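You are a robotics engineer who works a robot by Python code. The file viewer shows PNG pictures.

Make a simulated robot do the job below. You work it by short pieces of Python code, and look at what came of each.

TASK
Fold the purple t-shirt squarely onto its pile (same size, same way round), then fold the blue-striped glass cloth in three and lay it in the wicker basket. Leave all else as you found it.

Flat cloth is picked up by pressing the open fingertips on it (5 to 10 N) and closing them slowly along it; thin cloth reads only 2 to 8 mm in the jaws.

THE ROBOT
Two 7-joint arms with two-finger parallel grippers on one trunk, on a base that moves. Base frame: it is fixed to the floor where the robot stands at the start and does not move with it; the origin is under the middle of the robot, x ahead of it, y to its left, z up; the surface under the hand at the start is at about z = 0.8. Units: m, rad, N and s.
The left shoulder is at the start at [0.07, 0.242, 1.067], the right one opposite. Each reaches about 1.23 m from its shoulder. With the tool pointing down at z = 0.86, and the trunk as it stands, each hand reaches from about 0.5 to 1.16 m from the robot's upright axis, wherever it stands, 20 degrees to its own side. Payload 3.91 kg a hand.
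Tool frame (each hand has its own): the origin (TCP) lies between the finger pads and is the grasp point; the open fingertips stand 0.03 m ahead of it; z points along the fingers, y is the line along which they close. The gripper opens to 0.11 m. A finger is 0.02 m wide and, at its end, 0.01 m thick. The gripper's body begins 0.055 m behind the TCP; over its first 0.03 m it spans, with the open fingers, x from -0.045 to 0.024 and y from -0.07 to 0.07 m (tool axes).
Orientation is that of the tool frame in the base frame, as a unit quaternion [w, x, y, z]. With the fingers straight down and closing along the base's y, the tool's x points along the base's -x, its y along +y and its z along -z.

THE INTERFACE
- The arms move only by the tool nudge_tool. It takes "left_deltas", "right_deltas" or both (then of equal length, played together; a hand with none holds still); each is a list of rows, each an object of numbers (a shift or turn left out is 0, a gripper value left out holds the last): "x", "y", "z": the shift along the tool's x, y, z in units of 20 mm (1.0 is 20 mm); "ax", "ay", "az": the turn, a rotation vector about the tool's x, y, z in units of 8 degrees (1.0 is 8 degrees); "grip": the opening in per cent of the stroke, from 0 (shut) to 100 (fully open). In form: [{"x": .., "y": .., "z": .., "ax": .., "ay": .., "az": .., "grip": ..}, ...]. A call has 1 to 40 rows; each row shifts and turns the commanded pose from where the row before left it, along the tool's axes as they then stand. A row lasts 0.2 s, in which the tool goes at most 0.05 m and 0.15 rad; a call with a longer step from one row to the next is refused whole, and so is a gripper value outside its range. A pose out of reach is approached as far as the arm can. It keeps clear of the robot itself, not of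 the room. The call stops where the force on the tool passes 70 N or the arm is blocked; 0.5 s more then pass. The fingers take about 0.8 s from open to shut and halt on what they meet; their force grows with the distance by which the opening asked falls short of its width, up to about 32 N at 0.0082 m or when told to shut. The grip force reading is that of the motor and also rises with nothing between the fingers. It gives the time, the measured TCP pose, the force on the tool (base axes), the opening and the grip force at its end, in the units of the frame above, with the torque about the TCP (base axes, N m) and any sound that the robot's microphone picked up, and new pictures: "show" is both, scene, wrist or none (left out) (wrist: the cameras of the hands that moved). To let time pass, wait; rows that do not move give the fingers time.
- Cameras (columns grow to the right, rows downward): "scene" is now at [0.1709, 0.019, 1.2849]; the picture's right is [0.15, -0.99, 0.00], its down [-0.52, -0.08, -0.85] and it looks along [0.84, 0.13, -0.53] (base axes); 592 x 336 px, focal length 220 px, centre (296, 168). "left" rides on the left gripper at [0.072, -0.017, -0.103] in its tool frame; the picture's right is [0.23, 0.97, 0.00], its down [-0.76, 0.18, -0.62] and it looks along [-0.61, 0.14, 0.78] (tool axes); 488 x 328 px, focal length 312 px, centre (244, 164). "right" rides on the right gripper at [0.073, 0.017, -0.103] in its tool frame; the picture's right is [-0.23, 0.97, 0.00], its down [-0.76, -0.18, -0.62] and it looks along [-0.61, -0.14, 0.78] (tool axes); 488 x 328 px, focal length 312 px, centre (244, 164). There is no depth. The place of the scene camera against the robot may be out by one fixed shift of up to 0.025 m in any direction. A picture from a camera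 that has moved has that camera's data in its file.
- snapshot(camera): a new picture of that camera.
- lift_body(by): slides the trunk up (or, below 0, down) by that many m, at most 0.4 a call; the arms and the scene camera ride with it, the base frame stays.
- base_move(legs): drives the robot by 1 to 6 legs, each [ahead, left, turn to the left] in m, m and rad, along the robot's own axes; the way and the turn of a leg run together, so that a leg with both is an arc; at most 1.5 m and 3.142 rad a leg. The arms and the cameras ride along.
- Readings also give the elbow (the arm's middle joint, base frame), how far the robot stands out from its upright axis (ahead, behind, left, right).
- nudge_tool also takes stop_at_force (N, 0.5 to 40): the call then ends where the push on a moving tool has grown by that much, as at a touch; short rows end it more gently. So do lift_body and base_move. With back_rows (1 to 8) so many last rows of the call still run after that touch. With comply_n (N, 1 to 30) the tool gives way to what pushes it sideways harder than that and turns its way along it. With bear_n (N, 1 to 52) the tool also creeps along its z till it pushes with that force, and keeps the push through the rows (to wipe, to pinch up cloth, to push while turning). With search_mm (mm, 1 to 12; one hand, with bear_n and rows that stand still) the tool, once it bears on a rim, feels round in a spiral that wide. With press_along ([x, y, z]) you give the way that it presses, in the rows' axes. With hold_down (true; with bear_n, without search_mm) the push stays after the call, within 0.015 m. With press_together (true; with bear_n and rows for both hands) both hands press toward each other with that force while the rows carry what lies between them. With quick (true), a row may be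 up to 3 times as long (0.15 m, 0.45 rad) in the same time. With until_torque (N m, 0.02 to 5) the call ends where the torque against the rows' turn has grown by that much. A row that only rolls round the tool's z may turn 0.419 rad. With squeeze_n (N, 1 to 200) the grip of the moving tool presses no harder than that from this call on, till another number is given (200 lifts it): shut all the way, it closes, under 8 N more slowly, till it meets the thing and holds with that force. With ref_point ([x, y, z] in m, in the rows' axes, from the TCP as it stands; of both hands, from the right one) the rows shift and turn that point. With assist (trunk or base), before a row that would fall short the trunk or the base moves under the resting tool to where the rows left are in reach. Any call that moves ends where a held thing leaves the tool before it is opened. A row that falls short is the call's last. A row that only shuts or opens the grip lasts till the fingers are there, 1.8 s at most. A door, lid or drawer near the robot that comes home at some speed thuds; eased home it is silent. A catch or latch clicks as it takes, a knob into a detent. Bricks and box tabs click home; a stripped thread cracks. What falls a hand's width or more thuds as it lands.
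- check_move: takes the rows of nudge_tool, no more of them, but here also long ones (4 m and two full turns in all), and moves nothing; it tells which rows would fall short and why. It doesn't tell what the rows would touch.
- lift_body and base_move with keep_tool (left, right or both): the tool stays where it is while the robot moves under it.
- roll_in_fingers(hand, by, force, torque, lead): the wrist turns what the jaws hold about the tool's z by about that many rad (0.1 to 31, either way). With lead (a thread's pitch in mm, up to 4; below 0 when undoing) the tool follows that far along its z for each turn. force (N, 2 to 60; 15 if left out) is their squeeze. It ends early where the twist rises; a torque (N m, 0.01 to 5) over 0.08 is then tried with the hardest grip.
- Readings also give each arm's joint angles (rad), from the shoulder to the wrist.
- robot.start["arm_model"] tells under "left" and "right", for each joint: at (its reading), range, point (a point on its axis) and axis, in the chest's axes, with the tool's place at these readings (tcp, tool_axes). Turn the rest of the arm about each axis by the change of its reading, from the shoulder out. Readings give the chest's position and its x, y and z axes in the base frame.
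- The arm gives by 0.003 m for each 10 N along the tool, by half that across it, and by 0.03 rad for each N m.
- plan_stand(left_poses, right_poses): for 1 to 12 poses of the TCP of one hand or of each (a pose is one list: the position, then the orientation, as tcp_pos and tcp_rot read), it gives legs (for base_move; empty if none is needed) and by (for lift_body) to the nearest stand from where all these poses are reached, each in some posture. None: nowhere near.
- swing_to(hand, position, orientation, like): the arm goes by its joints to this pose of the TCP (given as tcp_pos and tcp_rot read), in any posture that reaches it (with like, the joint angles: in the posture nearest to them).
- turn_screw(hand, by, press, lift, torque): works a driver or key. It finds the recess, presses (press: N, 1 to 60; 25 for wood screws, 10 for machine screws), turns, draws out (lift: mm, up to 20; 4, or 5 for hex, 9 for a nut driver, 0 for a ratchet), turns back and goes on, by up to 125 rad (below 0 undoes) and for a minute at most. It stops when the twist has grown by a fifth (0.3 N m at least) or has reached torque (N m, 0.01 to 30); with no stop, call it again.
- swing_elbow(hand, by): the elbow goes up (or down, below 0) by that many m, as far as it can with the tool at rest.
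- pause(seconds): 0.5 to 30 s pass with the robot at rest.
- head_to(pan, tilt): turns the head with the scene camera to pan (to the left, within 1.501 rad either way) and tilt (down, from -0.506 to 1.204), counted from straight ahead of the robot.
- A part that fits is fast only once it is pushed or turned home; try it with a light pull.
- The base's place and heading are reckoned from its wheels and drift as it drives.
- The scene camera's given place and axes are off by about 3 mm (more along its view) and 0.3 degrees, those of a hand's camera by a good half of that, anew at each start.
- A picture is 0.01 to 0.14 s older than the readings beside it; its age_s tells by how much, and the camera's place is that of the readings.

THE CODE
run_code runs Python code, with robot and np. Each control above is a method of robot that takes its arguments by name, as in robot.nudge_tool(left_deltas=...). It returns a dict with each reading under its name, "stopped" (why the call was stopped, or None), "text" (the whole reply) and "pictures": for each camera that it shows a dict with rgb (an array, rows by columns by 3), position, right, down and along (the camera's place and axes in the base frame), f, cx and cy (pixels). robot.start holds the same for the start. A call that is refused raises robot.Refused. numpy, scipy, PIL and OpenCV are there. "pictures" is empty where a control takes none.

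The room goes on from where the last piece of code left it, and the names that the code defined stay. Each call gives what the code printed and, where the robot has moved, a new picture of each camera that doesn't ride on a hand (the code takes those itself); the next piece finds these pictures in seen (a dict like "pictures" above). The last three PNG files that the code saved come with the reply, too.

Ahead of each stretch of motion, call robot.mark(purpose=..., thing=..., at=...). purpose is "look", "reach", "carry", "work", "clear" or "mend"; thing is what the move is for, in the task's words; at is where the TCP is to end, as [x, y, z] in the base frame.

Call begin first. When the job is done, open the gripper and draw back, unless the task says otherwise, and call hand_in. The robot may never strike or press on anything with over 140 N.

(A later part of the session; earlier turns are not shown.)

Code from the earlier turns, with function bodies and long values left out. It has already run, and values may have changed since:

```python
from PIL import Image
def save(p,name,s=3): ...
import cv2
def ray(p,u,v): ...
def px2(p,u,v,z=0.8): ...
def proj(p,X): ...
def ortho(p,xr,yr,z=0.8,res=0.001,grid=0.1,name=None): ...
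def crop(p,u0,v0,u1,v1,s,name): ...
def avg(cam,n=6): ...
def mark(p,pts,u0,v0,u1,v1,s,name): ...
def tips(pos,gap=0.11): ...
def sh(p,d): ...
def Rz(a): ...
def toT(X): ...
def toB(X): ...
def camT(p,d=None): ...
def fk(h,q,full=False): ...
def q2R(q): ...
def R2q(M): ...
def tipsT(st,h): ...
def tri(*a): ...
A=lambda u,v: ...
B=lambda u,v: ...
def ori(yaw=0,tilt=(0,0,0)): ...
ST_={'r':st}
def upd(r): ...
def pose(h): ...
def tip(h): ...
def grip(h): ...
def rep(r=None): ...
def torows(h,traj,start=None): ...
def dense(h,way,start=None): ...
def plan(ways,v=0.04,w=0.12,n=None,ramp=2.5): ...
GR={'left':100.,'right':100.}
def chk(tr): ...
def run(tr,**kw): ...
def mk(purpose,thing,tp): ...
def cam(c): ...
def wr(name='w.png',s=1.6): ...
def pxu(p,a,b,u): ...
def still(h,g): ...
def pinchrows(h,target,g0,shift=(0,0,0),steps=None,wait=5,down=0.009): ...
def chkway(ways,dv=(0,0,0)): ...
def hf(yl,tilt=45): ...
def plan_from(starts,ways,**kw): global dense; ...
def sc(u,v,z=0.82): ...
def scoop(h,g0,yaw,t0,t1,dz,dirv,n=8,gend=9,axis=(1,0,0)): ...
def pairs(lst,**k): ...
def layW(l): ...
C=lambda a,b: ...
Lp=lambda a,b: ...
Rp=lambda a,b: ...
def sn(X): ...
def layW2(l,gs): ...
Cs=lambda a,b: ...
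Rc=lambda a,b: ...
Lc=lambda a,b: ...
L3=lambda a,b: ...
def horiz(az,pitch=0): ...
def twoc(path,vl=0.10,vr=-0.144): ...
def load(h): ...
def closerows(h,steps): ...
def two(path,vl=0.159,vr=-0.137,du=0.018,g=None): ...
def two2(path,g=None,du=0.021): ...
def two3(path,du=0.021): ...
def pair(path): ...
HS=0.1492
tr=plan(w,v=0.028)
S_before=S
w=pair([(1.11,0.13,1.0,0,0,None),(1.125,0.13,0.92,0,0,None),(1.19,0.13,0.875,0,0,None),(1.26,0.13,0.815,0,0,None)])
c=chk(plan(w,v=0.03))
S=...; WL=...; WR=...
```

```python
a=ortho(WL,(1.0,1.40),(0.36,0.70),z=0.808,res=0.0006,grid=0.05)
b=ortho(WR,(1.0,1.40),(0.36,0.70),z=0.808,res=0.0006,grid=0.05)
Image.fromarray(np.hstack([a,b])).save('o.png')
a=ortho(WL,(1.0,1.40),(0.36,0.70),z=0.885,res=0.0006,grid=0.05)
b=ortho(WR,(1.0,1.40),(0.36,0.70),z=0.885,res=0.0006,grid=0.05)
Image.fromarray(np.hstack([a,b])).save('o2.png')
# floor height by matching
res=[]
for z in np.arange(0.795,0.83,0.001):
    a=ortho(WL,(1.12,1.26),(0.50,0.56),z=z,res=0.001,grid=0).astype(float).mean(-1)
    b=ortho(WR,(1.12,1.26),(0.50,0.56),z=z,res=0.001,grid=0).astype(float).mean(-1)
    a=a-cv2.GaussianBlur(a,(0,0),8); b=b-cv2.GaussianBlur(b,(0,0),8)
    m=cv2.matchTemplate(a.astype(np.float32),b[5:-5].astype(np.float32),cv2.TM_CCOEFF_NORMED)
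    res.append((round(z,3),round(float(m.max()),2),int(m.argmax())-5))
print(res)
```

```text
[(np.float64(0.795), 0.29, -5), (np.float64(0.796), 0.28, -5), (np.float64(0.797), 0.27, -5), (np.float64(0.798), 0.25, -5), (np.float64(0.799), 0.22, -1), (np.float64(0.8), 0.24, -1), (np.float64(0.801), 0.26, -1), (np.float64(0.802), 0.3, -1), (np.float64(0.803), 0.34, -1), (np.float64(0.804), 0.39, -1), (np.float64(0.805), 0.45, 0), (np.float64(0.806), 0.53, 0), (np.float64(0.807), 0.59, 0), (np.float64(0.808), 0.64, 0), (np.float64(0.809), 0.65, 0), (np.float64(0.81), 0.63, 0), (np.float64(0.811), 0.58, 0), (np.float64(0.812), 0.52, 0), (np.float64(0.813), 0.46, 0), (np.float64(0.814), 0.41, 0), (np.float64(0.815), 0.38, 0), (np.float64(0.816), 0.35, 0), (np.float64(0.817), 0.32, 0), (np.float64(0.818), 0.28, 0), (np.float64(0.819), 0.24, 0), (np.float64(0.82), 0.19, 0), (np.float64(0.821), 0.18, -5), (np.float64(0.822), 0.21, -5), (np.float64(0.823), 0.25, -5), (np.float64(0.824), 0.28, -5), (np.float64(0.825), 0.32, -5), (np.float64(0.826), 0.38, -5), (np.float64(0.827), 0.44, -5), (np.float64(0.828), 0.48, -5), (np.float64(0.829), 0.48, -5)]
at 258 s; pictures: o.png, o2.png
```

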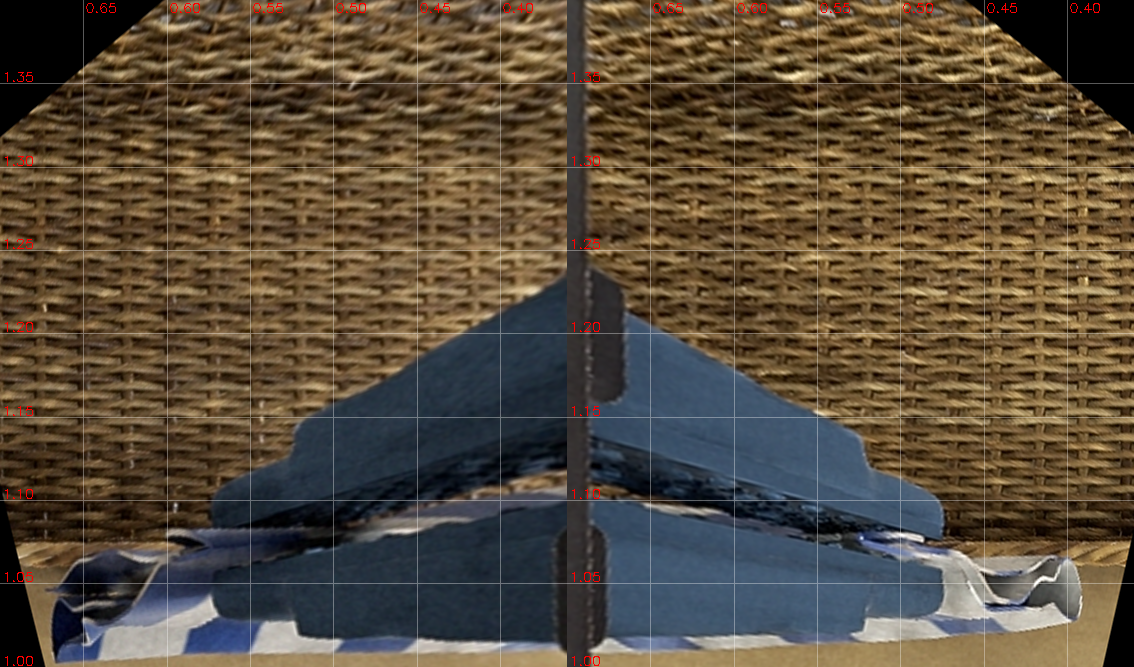

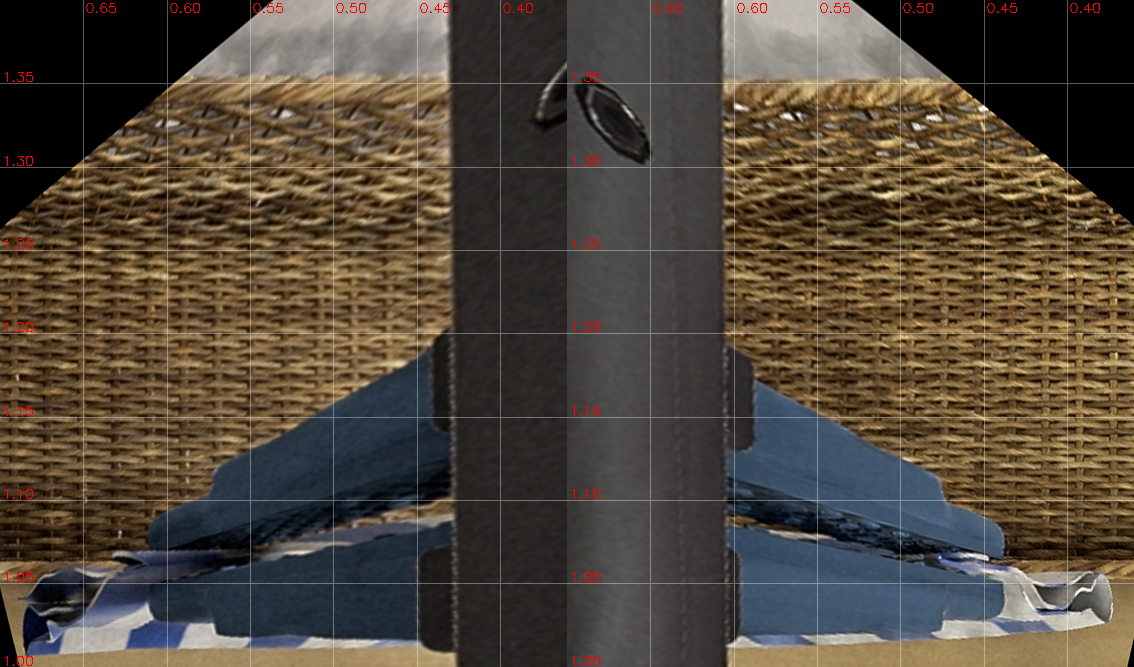

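```python
vc=0.522
w=pair([(1.09,0.525,1.018,0,0,None),(1.114,vc,0.972,0,0,None),(1.122,vc,0.921,0,0,None),(1.153,vc,0.903,0,0,None),(1.192,vc,0.879,0,0,None),(1.227,vc,0.849,0,0,None),(1.252,vc,0.826,0,0,None)])
tr=plan(w,v=0.02); print(len(tr['left']),chk(tr))
mk('carry','blue-striped glass cloth',w['left'][-1][0])
run(tr)
WL,WR=wr()
S=cam('scene'); crop(S,220,110,380,220,7,'s.png')
```

```text
19 every row is in reach
t 262.7 stopped: None
  left tip [1.2519 0.6715 0.826 ] z [-0. -0. -1.] y [ 1.  0. -0.] F [-0.4 -0.9 -0.2] gap 0.0065 4.5 q [ 1.31  0.32 -1.74  0.93  1.51 -1.22 -0.94] elb [0.84 0.92 1.23]
  right tip [1.2519 0.3731 0.8267] z [ 0. -0. -1.] y [-1.  0. -0.] F [ 0.   0.2 -0.4] gap 0.0046 32.2 q [ 1.18  0.38 -1.43  0.96  1.26 -1.35 -0.97] elb [0.82 0.13 1.18]
  > left joints allow a turn about the tool's z of: [1.92, -4.014]
  > right joints allow a turn about the tool's z of: [4.014, -1.92]
at 263 s; pictures: scene, w.png, s.png
```

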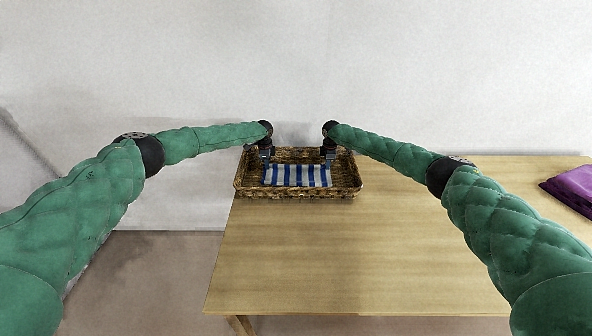

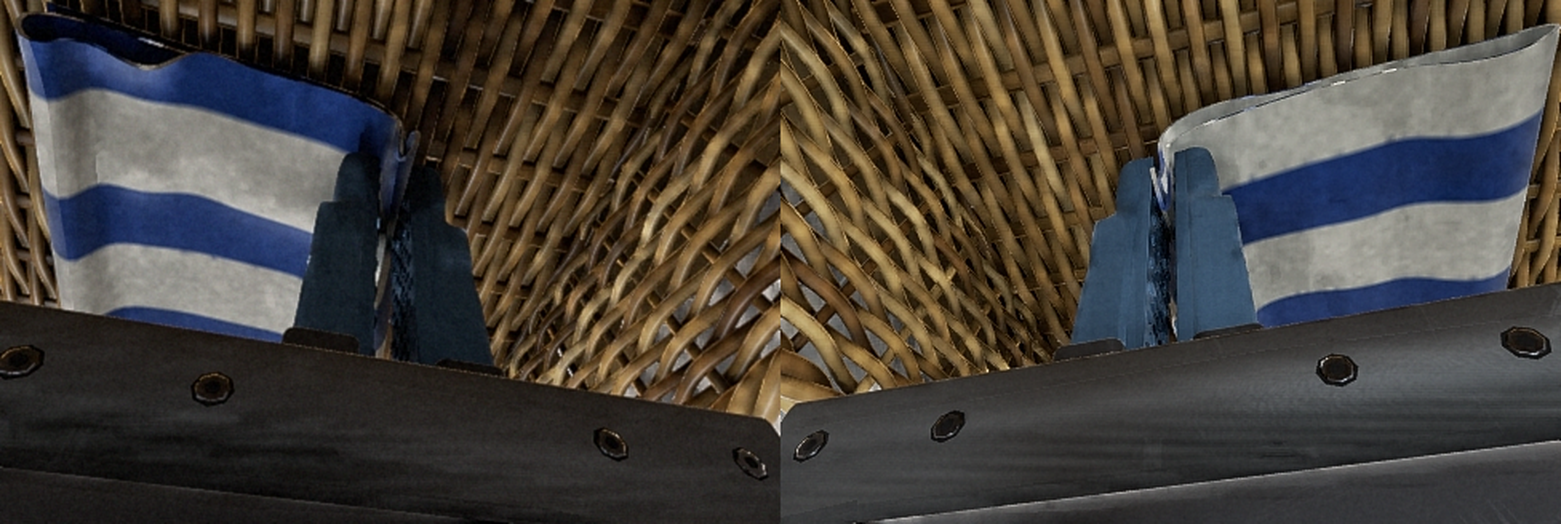

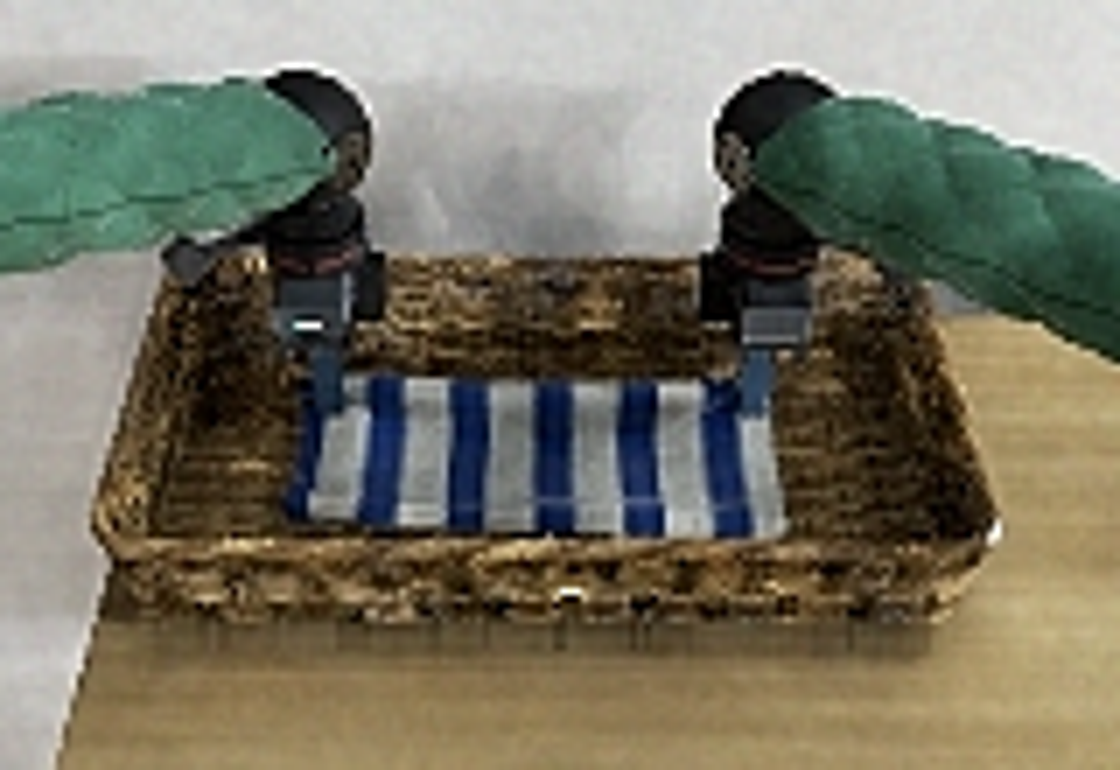

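```python
a=ortho(WL,(1.10,1.35),(0.57,0.73),z=0.814,res=0.0004,grid=0.02)
b=ortho(WR,(1.10,1.35),(0.32,0.48),z=0.814,res=0.0004,grid=0.02)
Image.fromarray(np.hstack([a,b])).save('o.png')
crop(WL,0,0,160,110,6,'c1.png'); crop(WR,328,0,488,110,6,'c2.png')
```

```text
at 263 s; pictures: o.png, c1.png, c2.png
```

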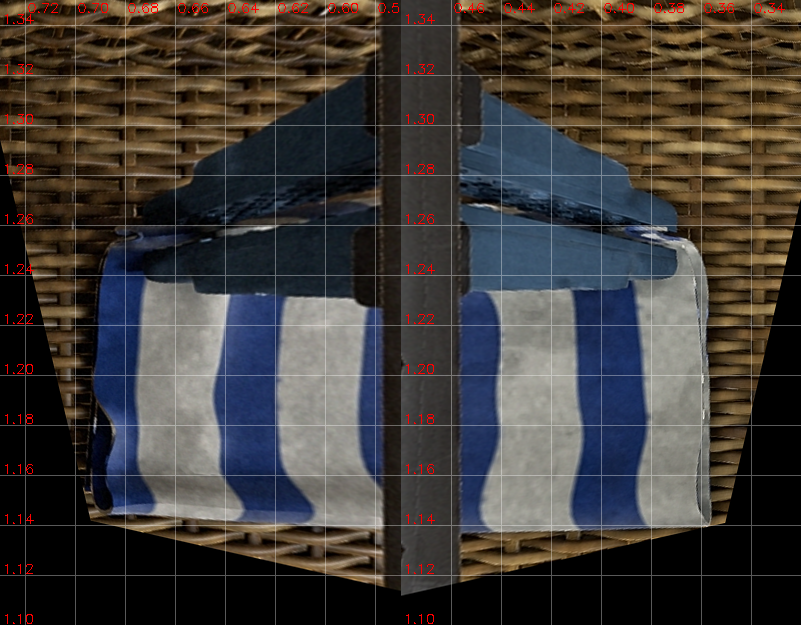

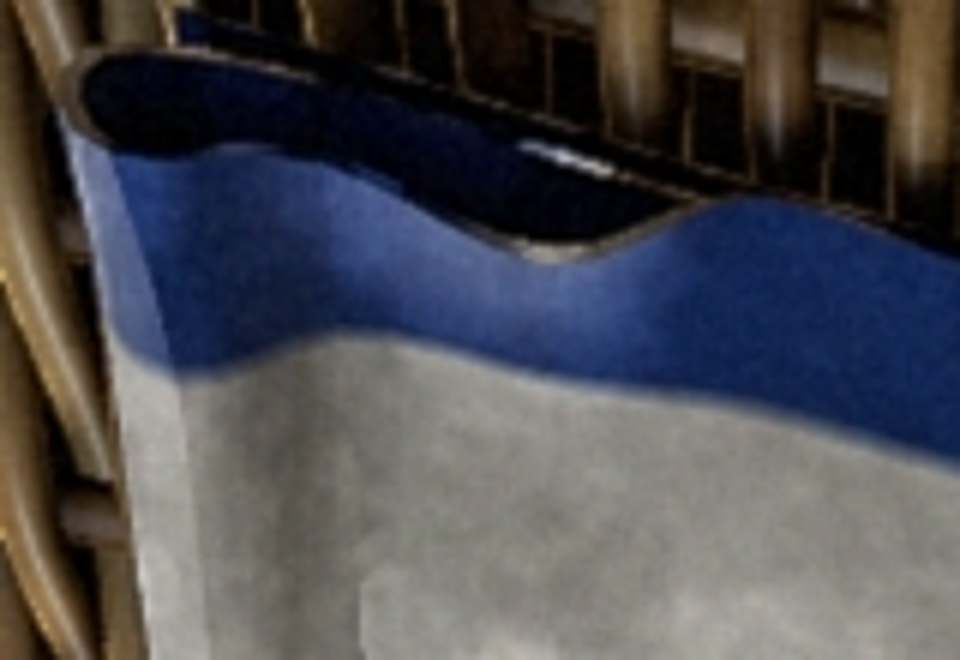

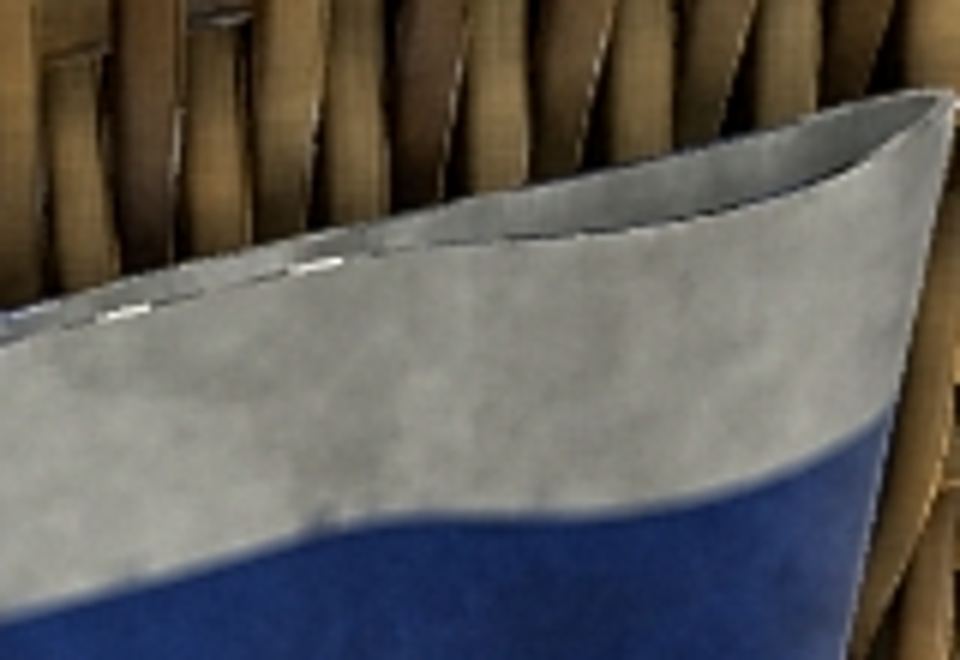

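```python
def drow(h,dw,**k):
    p,M=pose(h); x=M.T@np.asarray(dw,float)/0.02
    return dict(x=round(float(x[0]),4),y=round(float(x[1]),4),z=round(float(x[2]),4),**k)
def setopen(h):
    rows=[drow(h,[0.003,0,-0.007]),drow(h,[0.001,0,-0.005])]+[{}]*4
    for i,g in enumerate([13,19,25,31,37]): rows.append(drow(h,[0,2e-4*(1 if i%2 else -1),0],grip=g))
    return rows
mk('carry','blue-striped glass cloth',[1.256,0.671,0.812])
r=upd(robot.nudge_tool(left_deltas=setopen('left'),right_deltas=setopen('right'),bear_n=3)); GR['left']=GR['right']=37
rep(r)
WL,WR=wr()
S=cam('scene'); crop(S,220,110,380,220,7,'s.png')
```

```text
t 270.3 stopped: None
  left tip [1.2564 0.6718 0.8114] z [-0. -0. -1.] y [ 1.  0. -0.] F [0.  0.8 2.2] gap 0.0403 0.0 q [ 1.29  0.3  -1.72  0.88  1.5  -1.21 -0.96] elb [0.84 0.91 1.22]
  right tip [1.2559 0.3728 0.8114] z [ 0. -0. -1.] y [-1.  0. -0.] F [ 0.2 -0.6  4.6] gap 0.0407 0.5 q [ 1.16  0.36 -1.42  0.92  1.25 -1.33 -1.  ] elb [0.82 0.14 1.17]
  > left joints allow a turn about the tool's z of: [1.92, -4.014]
  > right joints allow a turn about the tool's z of: [4.189, -1.92]
at 270 s; pictures: scene, w.png, s.png
```

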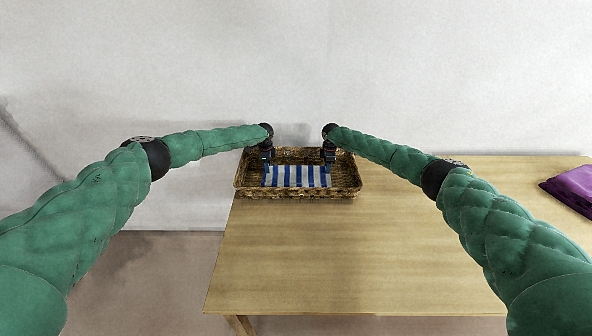

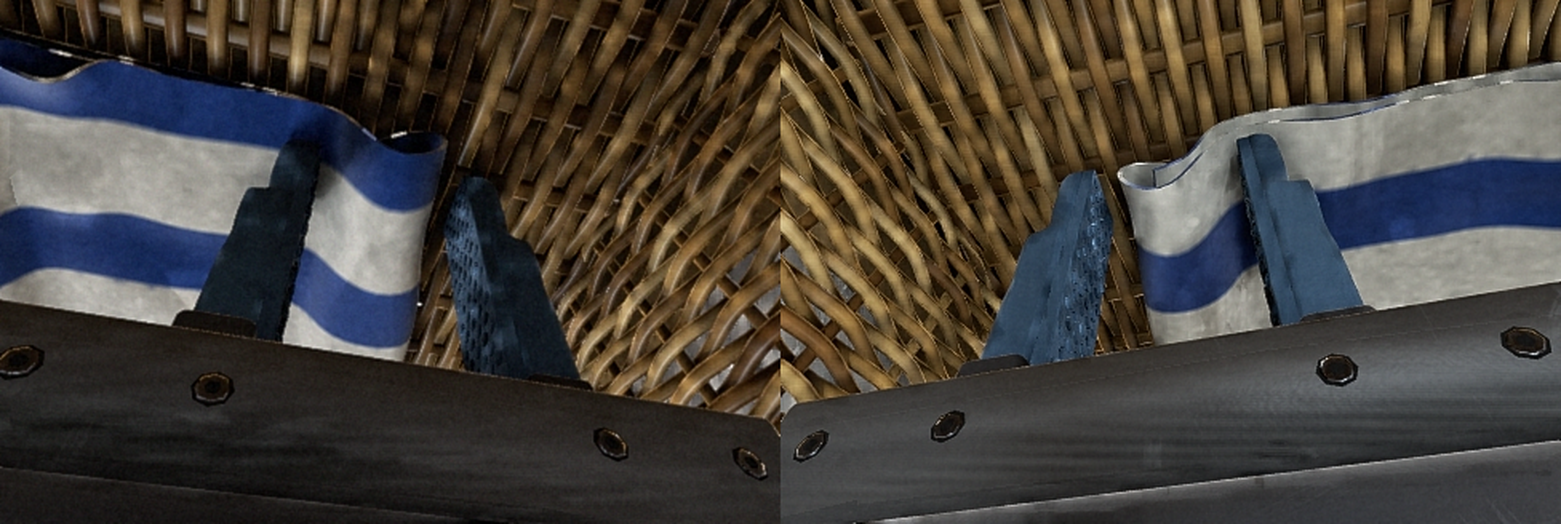

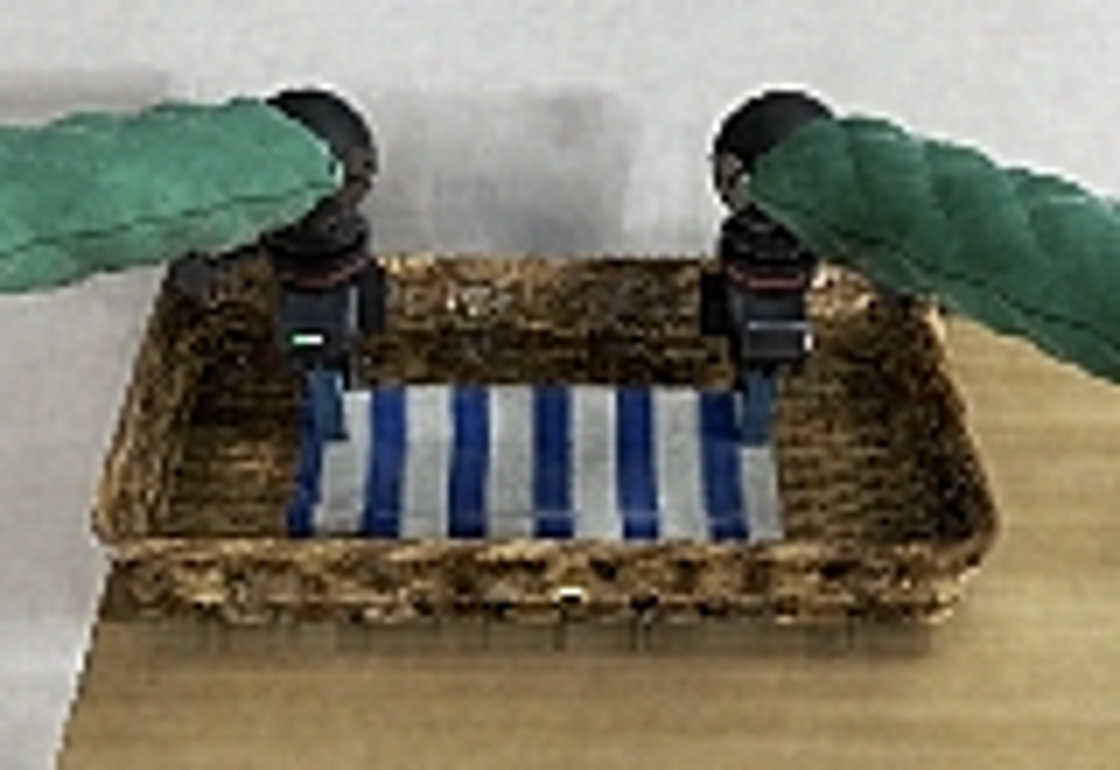

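```python
def more(h,gs):
    rows=[drow(h,[0,0,-0.0008])]
    for i,g in enumerate(gs): rows.append(drow(h,[0,2e-4*(1 if i%2 else -1),0],grip=g))
    return rows
gs=[44,51,58,65,70]
r=upd(robot.nudge_tool(left_deltas=more('left',gs),right_deltas=more('right',gs),bear_n=3)); GR['left']=GR['right']=70
rep(r)
WL,WR=wr()
S=cam('scene'); crop(S,220,110,380,220,7,'s.png')
a=ortho(WL,(1.10,1.35),(0.57,0.73),z=0.814,res=0.0004,grid=0.02)
b=ortho(WR,(1.10,1.35),(0.32,0.48),z=0.814,res=0.0004,grid=0.02)
Image.fromarray(np.hstack([a,b])).save('o.png')
```

```text
t 272.0 stopped: None
  left tip [1.2565 0.6713 0.811 ] z [-0.  0. -1.] y [ 1. -0. -0.] F [0.1 1.  3.9] gap 0.0768 0.1 q [ 1.29  0.3  -1.72  0.88  1.5  -1.21 -0.97] elb [0.84 0.91 1.22]
  right tip [1.256  0.3727 0.8113] z [-0.01 -0.   -1.  ] y [-1.    0.    0.01] F [ 0.1 -0.9  2.3] gap 0.0771 0.0 q [ 1.16  0.35 -1.42  0.91  1.26 -1.34 -1.  ] elb [0.82 0.14 1.17]
  > left joints allow a turn about the tool's z of: [1.92, -4.014]
  > right joints allow a turn about the tool's z of: [4.189, -1.92]
at 272 s; pictures: scene, w.png, s.png, o.png
```

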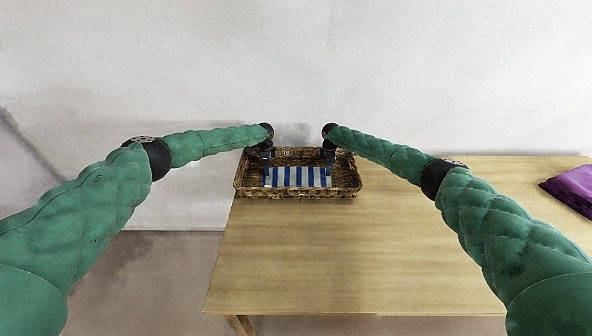

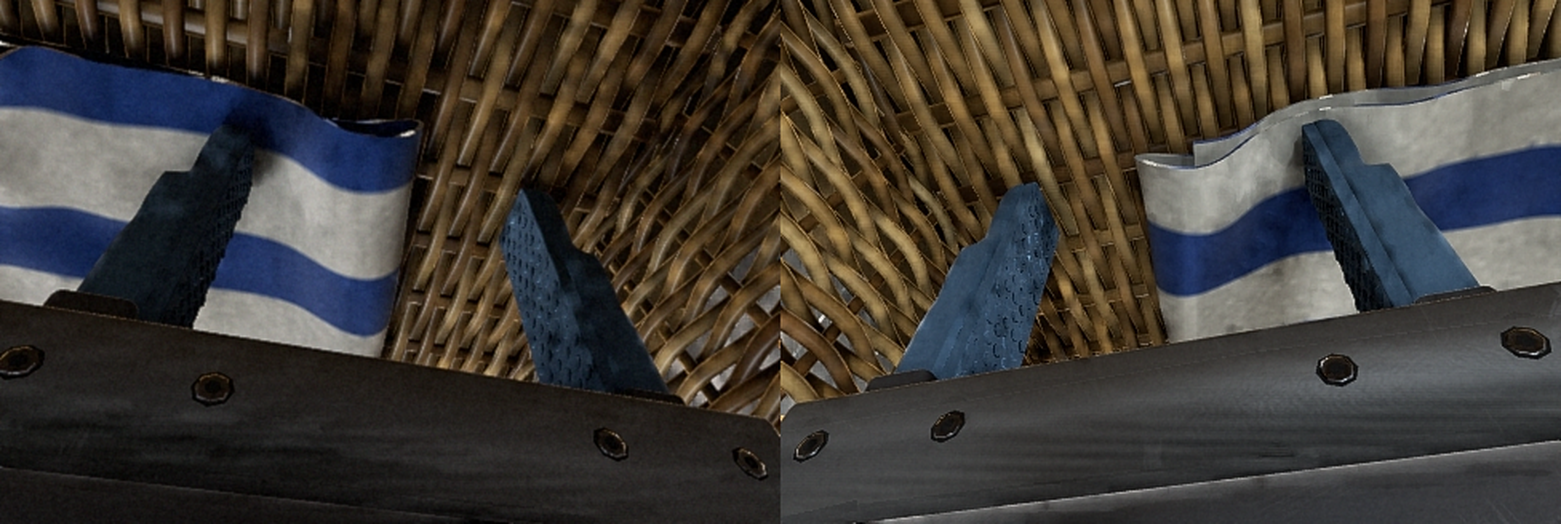

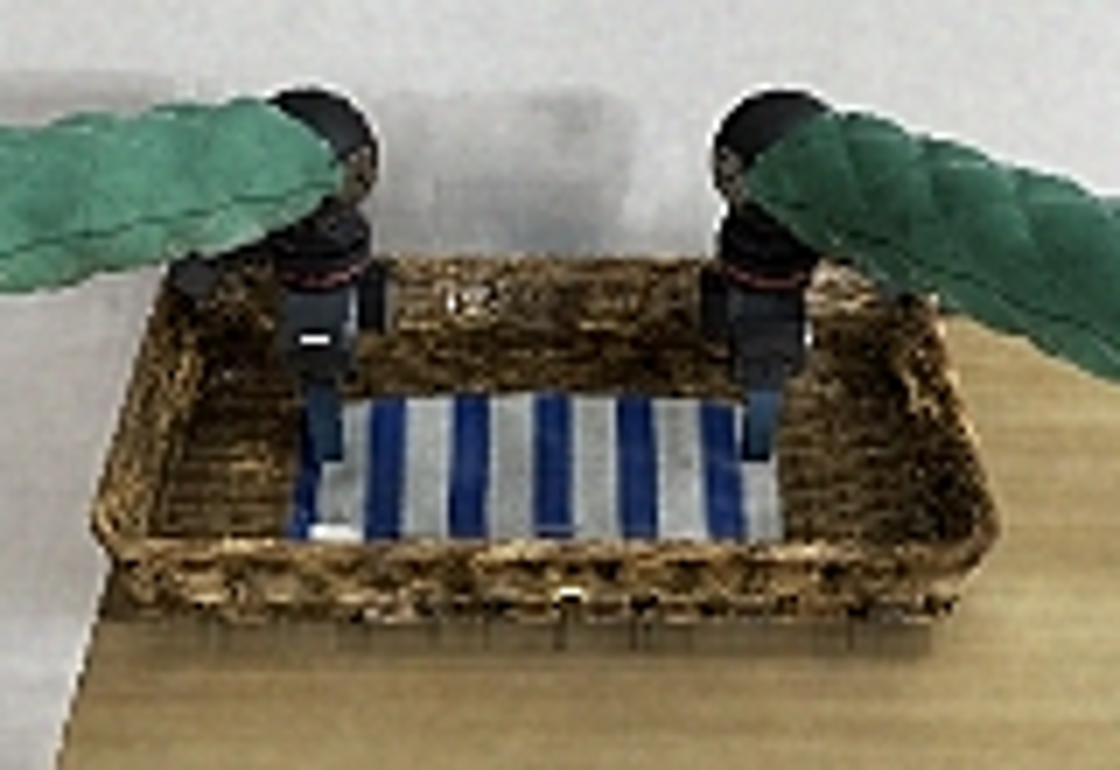

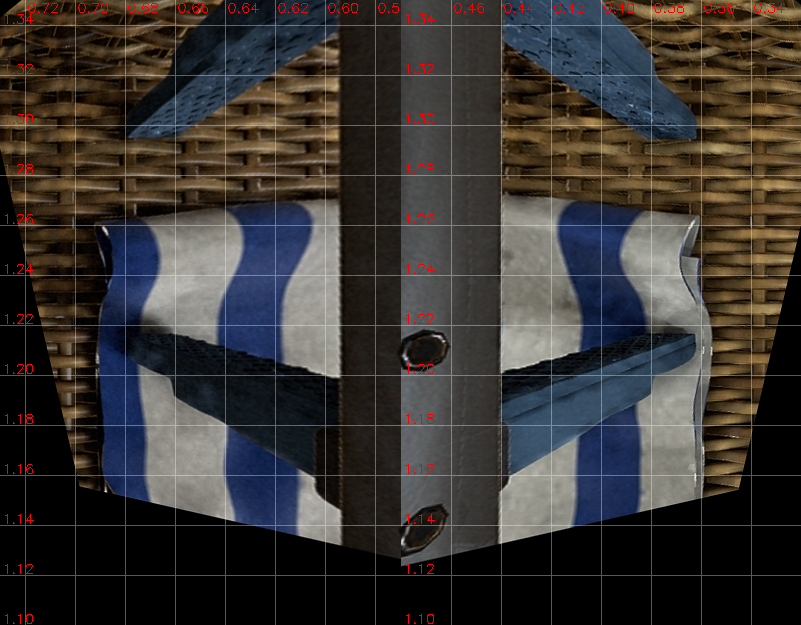

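```python
w=pair([(1.255,vc,0.835,0,0,70),(1.235,vc,0.90,0,0,85),(1.19,vc,0.955,0,0,100)])
for i,dv in enumerate([0,0.012,0.04]):
    w['left'][i]=(w['left'][i][0]+[0,dv,0],)+w['left'][i][1:]; w['right'][i]=(w['right'][i][0]-[0,dv,0],)+w['right'][i][1:]
tr=plan(w,v=0.03); print(len(tr['left']),chk(tr))
mk('clear','blue-striped glass cloth',w['left'][-1][0])
run(tr)
WL,WR=wr()
S=cam('scene'); crop(S,220,110,380,220,7,'s.png')
a=ortho(WL,(1.05,1.35),(0.44,0.74),z=0.814,res=0.0005,grid=0.05)
b=ortho(WR,(1.05,1.35),(0.30,0.60),z=0.814,res=0.0005,grid=0.05)
Image.fromarray(np.hstack([a,b])).save('o.png')
```

```text
9 every row is in reach
t 275.0 stopped: None
  left tip [1.1888 0.7132 0.9542] z [ 0. -0. -1.] y [ 1. -0.  0.] F [ 0.1  0.2 -0.1] gap 0.1091 0.0 q [ 1.44  0.55 -1.72  1.34  1.5  -1.33 -0.77] elb [0.81 1.03 1.3 ]
  right tip [1.1888 0.334  0.954 ] z [ 0.01 -0.01 -1.  ] y [-1.   -0.   -0.01] F [ 0.2 -0.1 -0.3] gap 0.1091 0.2 q [ 1.24  0.59 -1.38  1.35  1.28 -1.51 -0.83] elb [0.78 0.02 1.22]
  > left joints allow a turn about the tool's z of: [2.094, -3.84]
  > right joints allow a turn about the tool's z of: [4.363, -2.094]
at 275 s; pictures: scene, w.png, s.png, o.png
```

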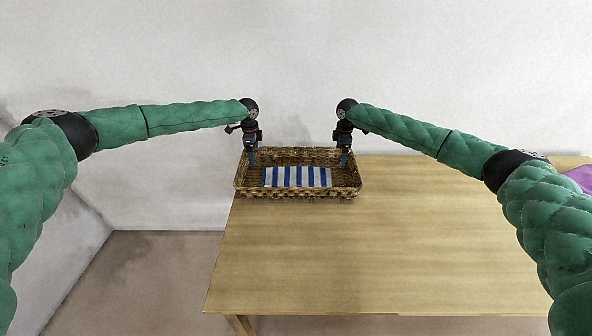

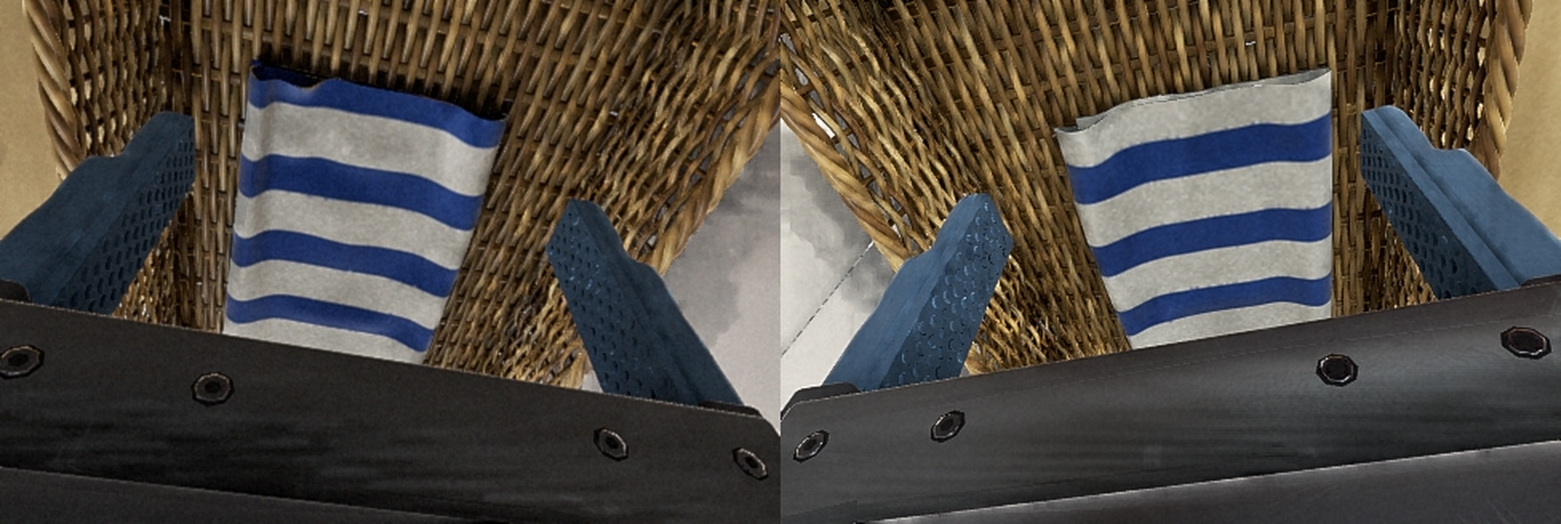

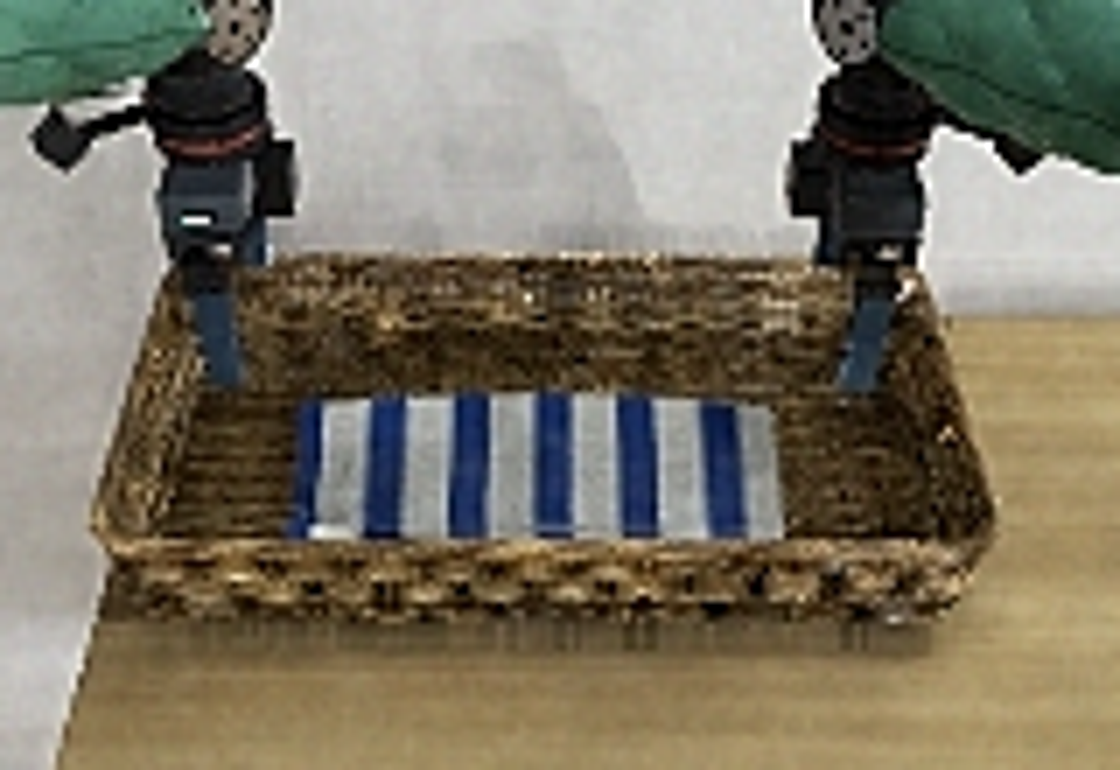

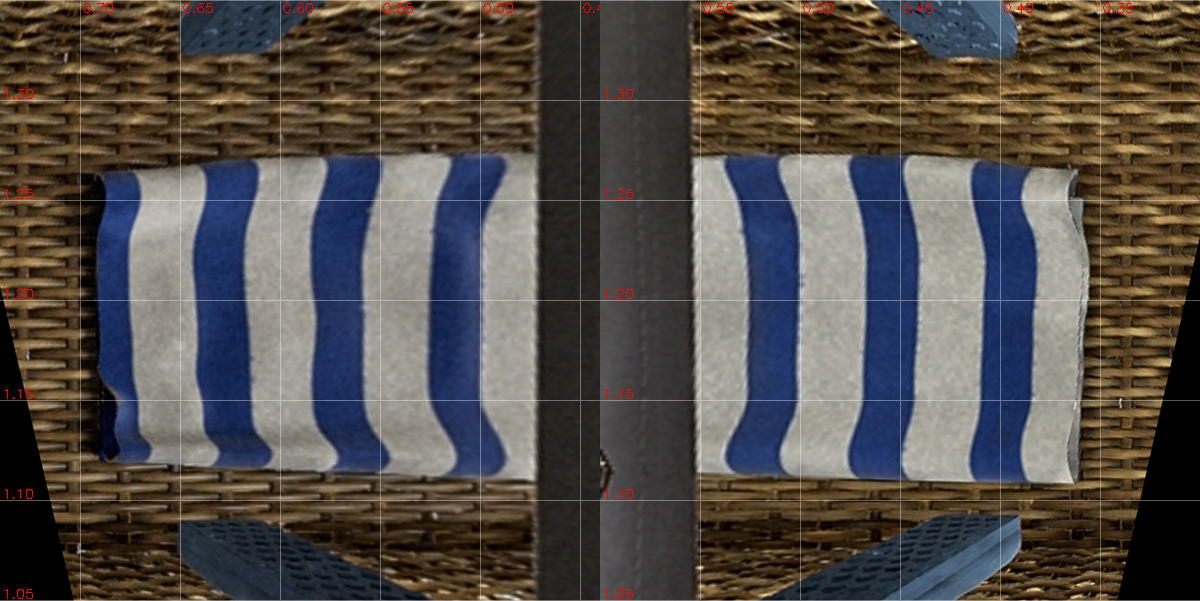

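```python
ways={'left':[([1.12,0.73,0.995],ori(-90),100),([0.96,0.745,1.02],ori(-90),100)],
      'right':[([1.12,0.317,0.995],ori(90),100),([0.96,0.302,1.02],ori(90),100)]}
tr=plan(ways,v=0.04); print(len(tr['left']),chk(tr))
mk('clear','blue-striped glass cloth',ways['left'][-1][0])
run(tr)
S=cam('scene'); save(S,'s.png',2)
ortho(S,(1.0,1.45),(0.15,0.9),z=0.885,res=0.0007,grid=0.05,name='o.png')
crop(S_before,430,140,592,250,6,'c1.png')
```

```text
9 every row is in reach
t 277.4 stopped: None
  left tip [0.9598 0.7446 1.02  ] z [ 0. -0. -1.] y [ 1. -0.  0.] F [-0.4 -0.1 -0.5] gap 0.1091 0.1 q [ 1.5   0.88 -1.73  2.    1.43 -1.39 -0.44] elb [0.7  1.17 1.34]
  right tip [0.9596 0.3012 1.0192] z [ 0.  0. -1.] y [-1. -0. -0.] F [-0.2 -0.4 -0.3] gap 0.1091 0.2 q [ 1.19  0.93 -1.35  2.01  1.32 -1.58 -0.52] elb [ 0.67 -0.12  1.25]
  > left joints allow a turn about the tool's z of: [2.443, -3.491]
  > right joints allow a turn about the tool's z of: [3.665, -2.443]
at 277 s; pictures: scene, s.png, o.png, c1.png
```

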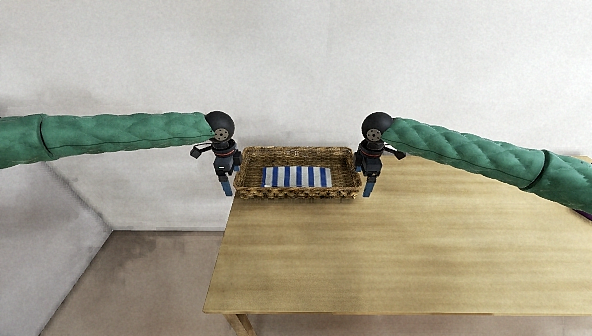

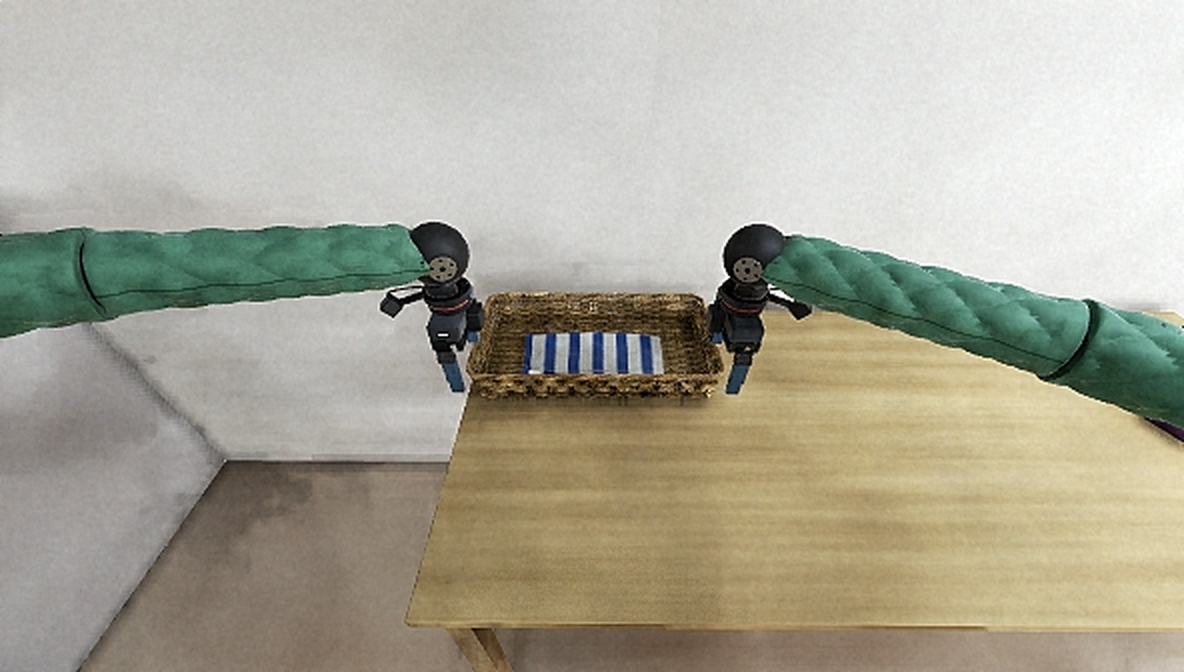

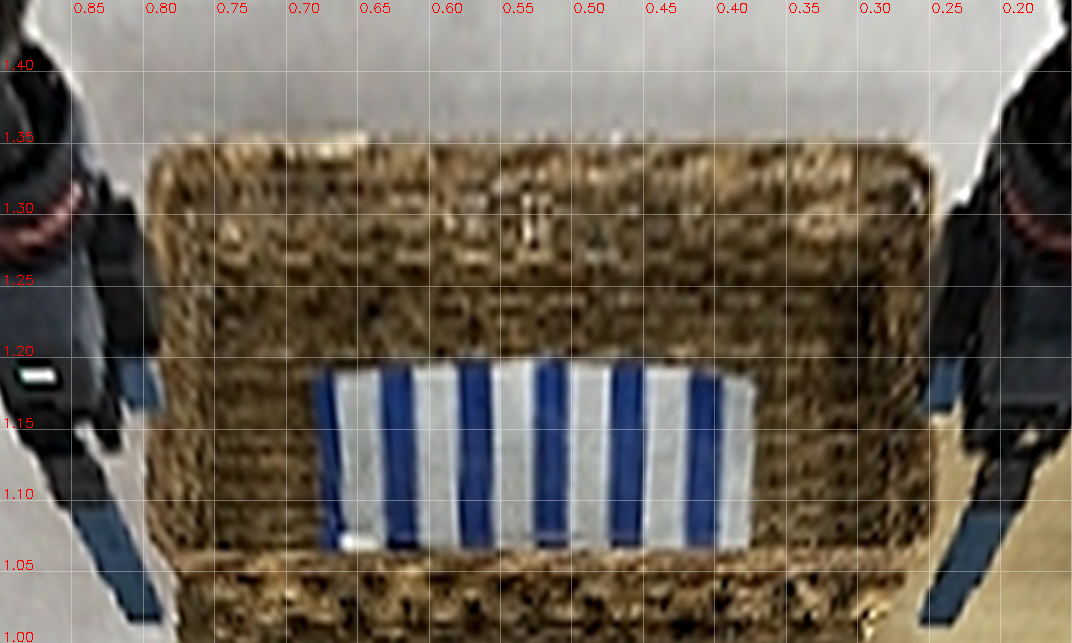

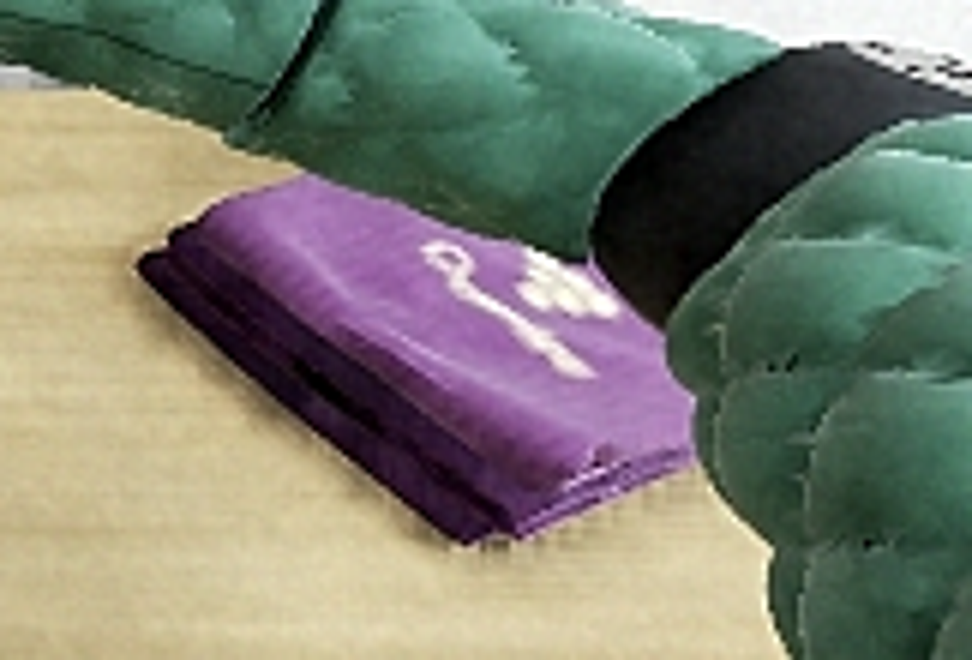

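Request:
hand_in()

```text
Handed in.
```

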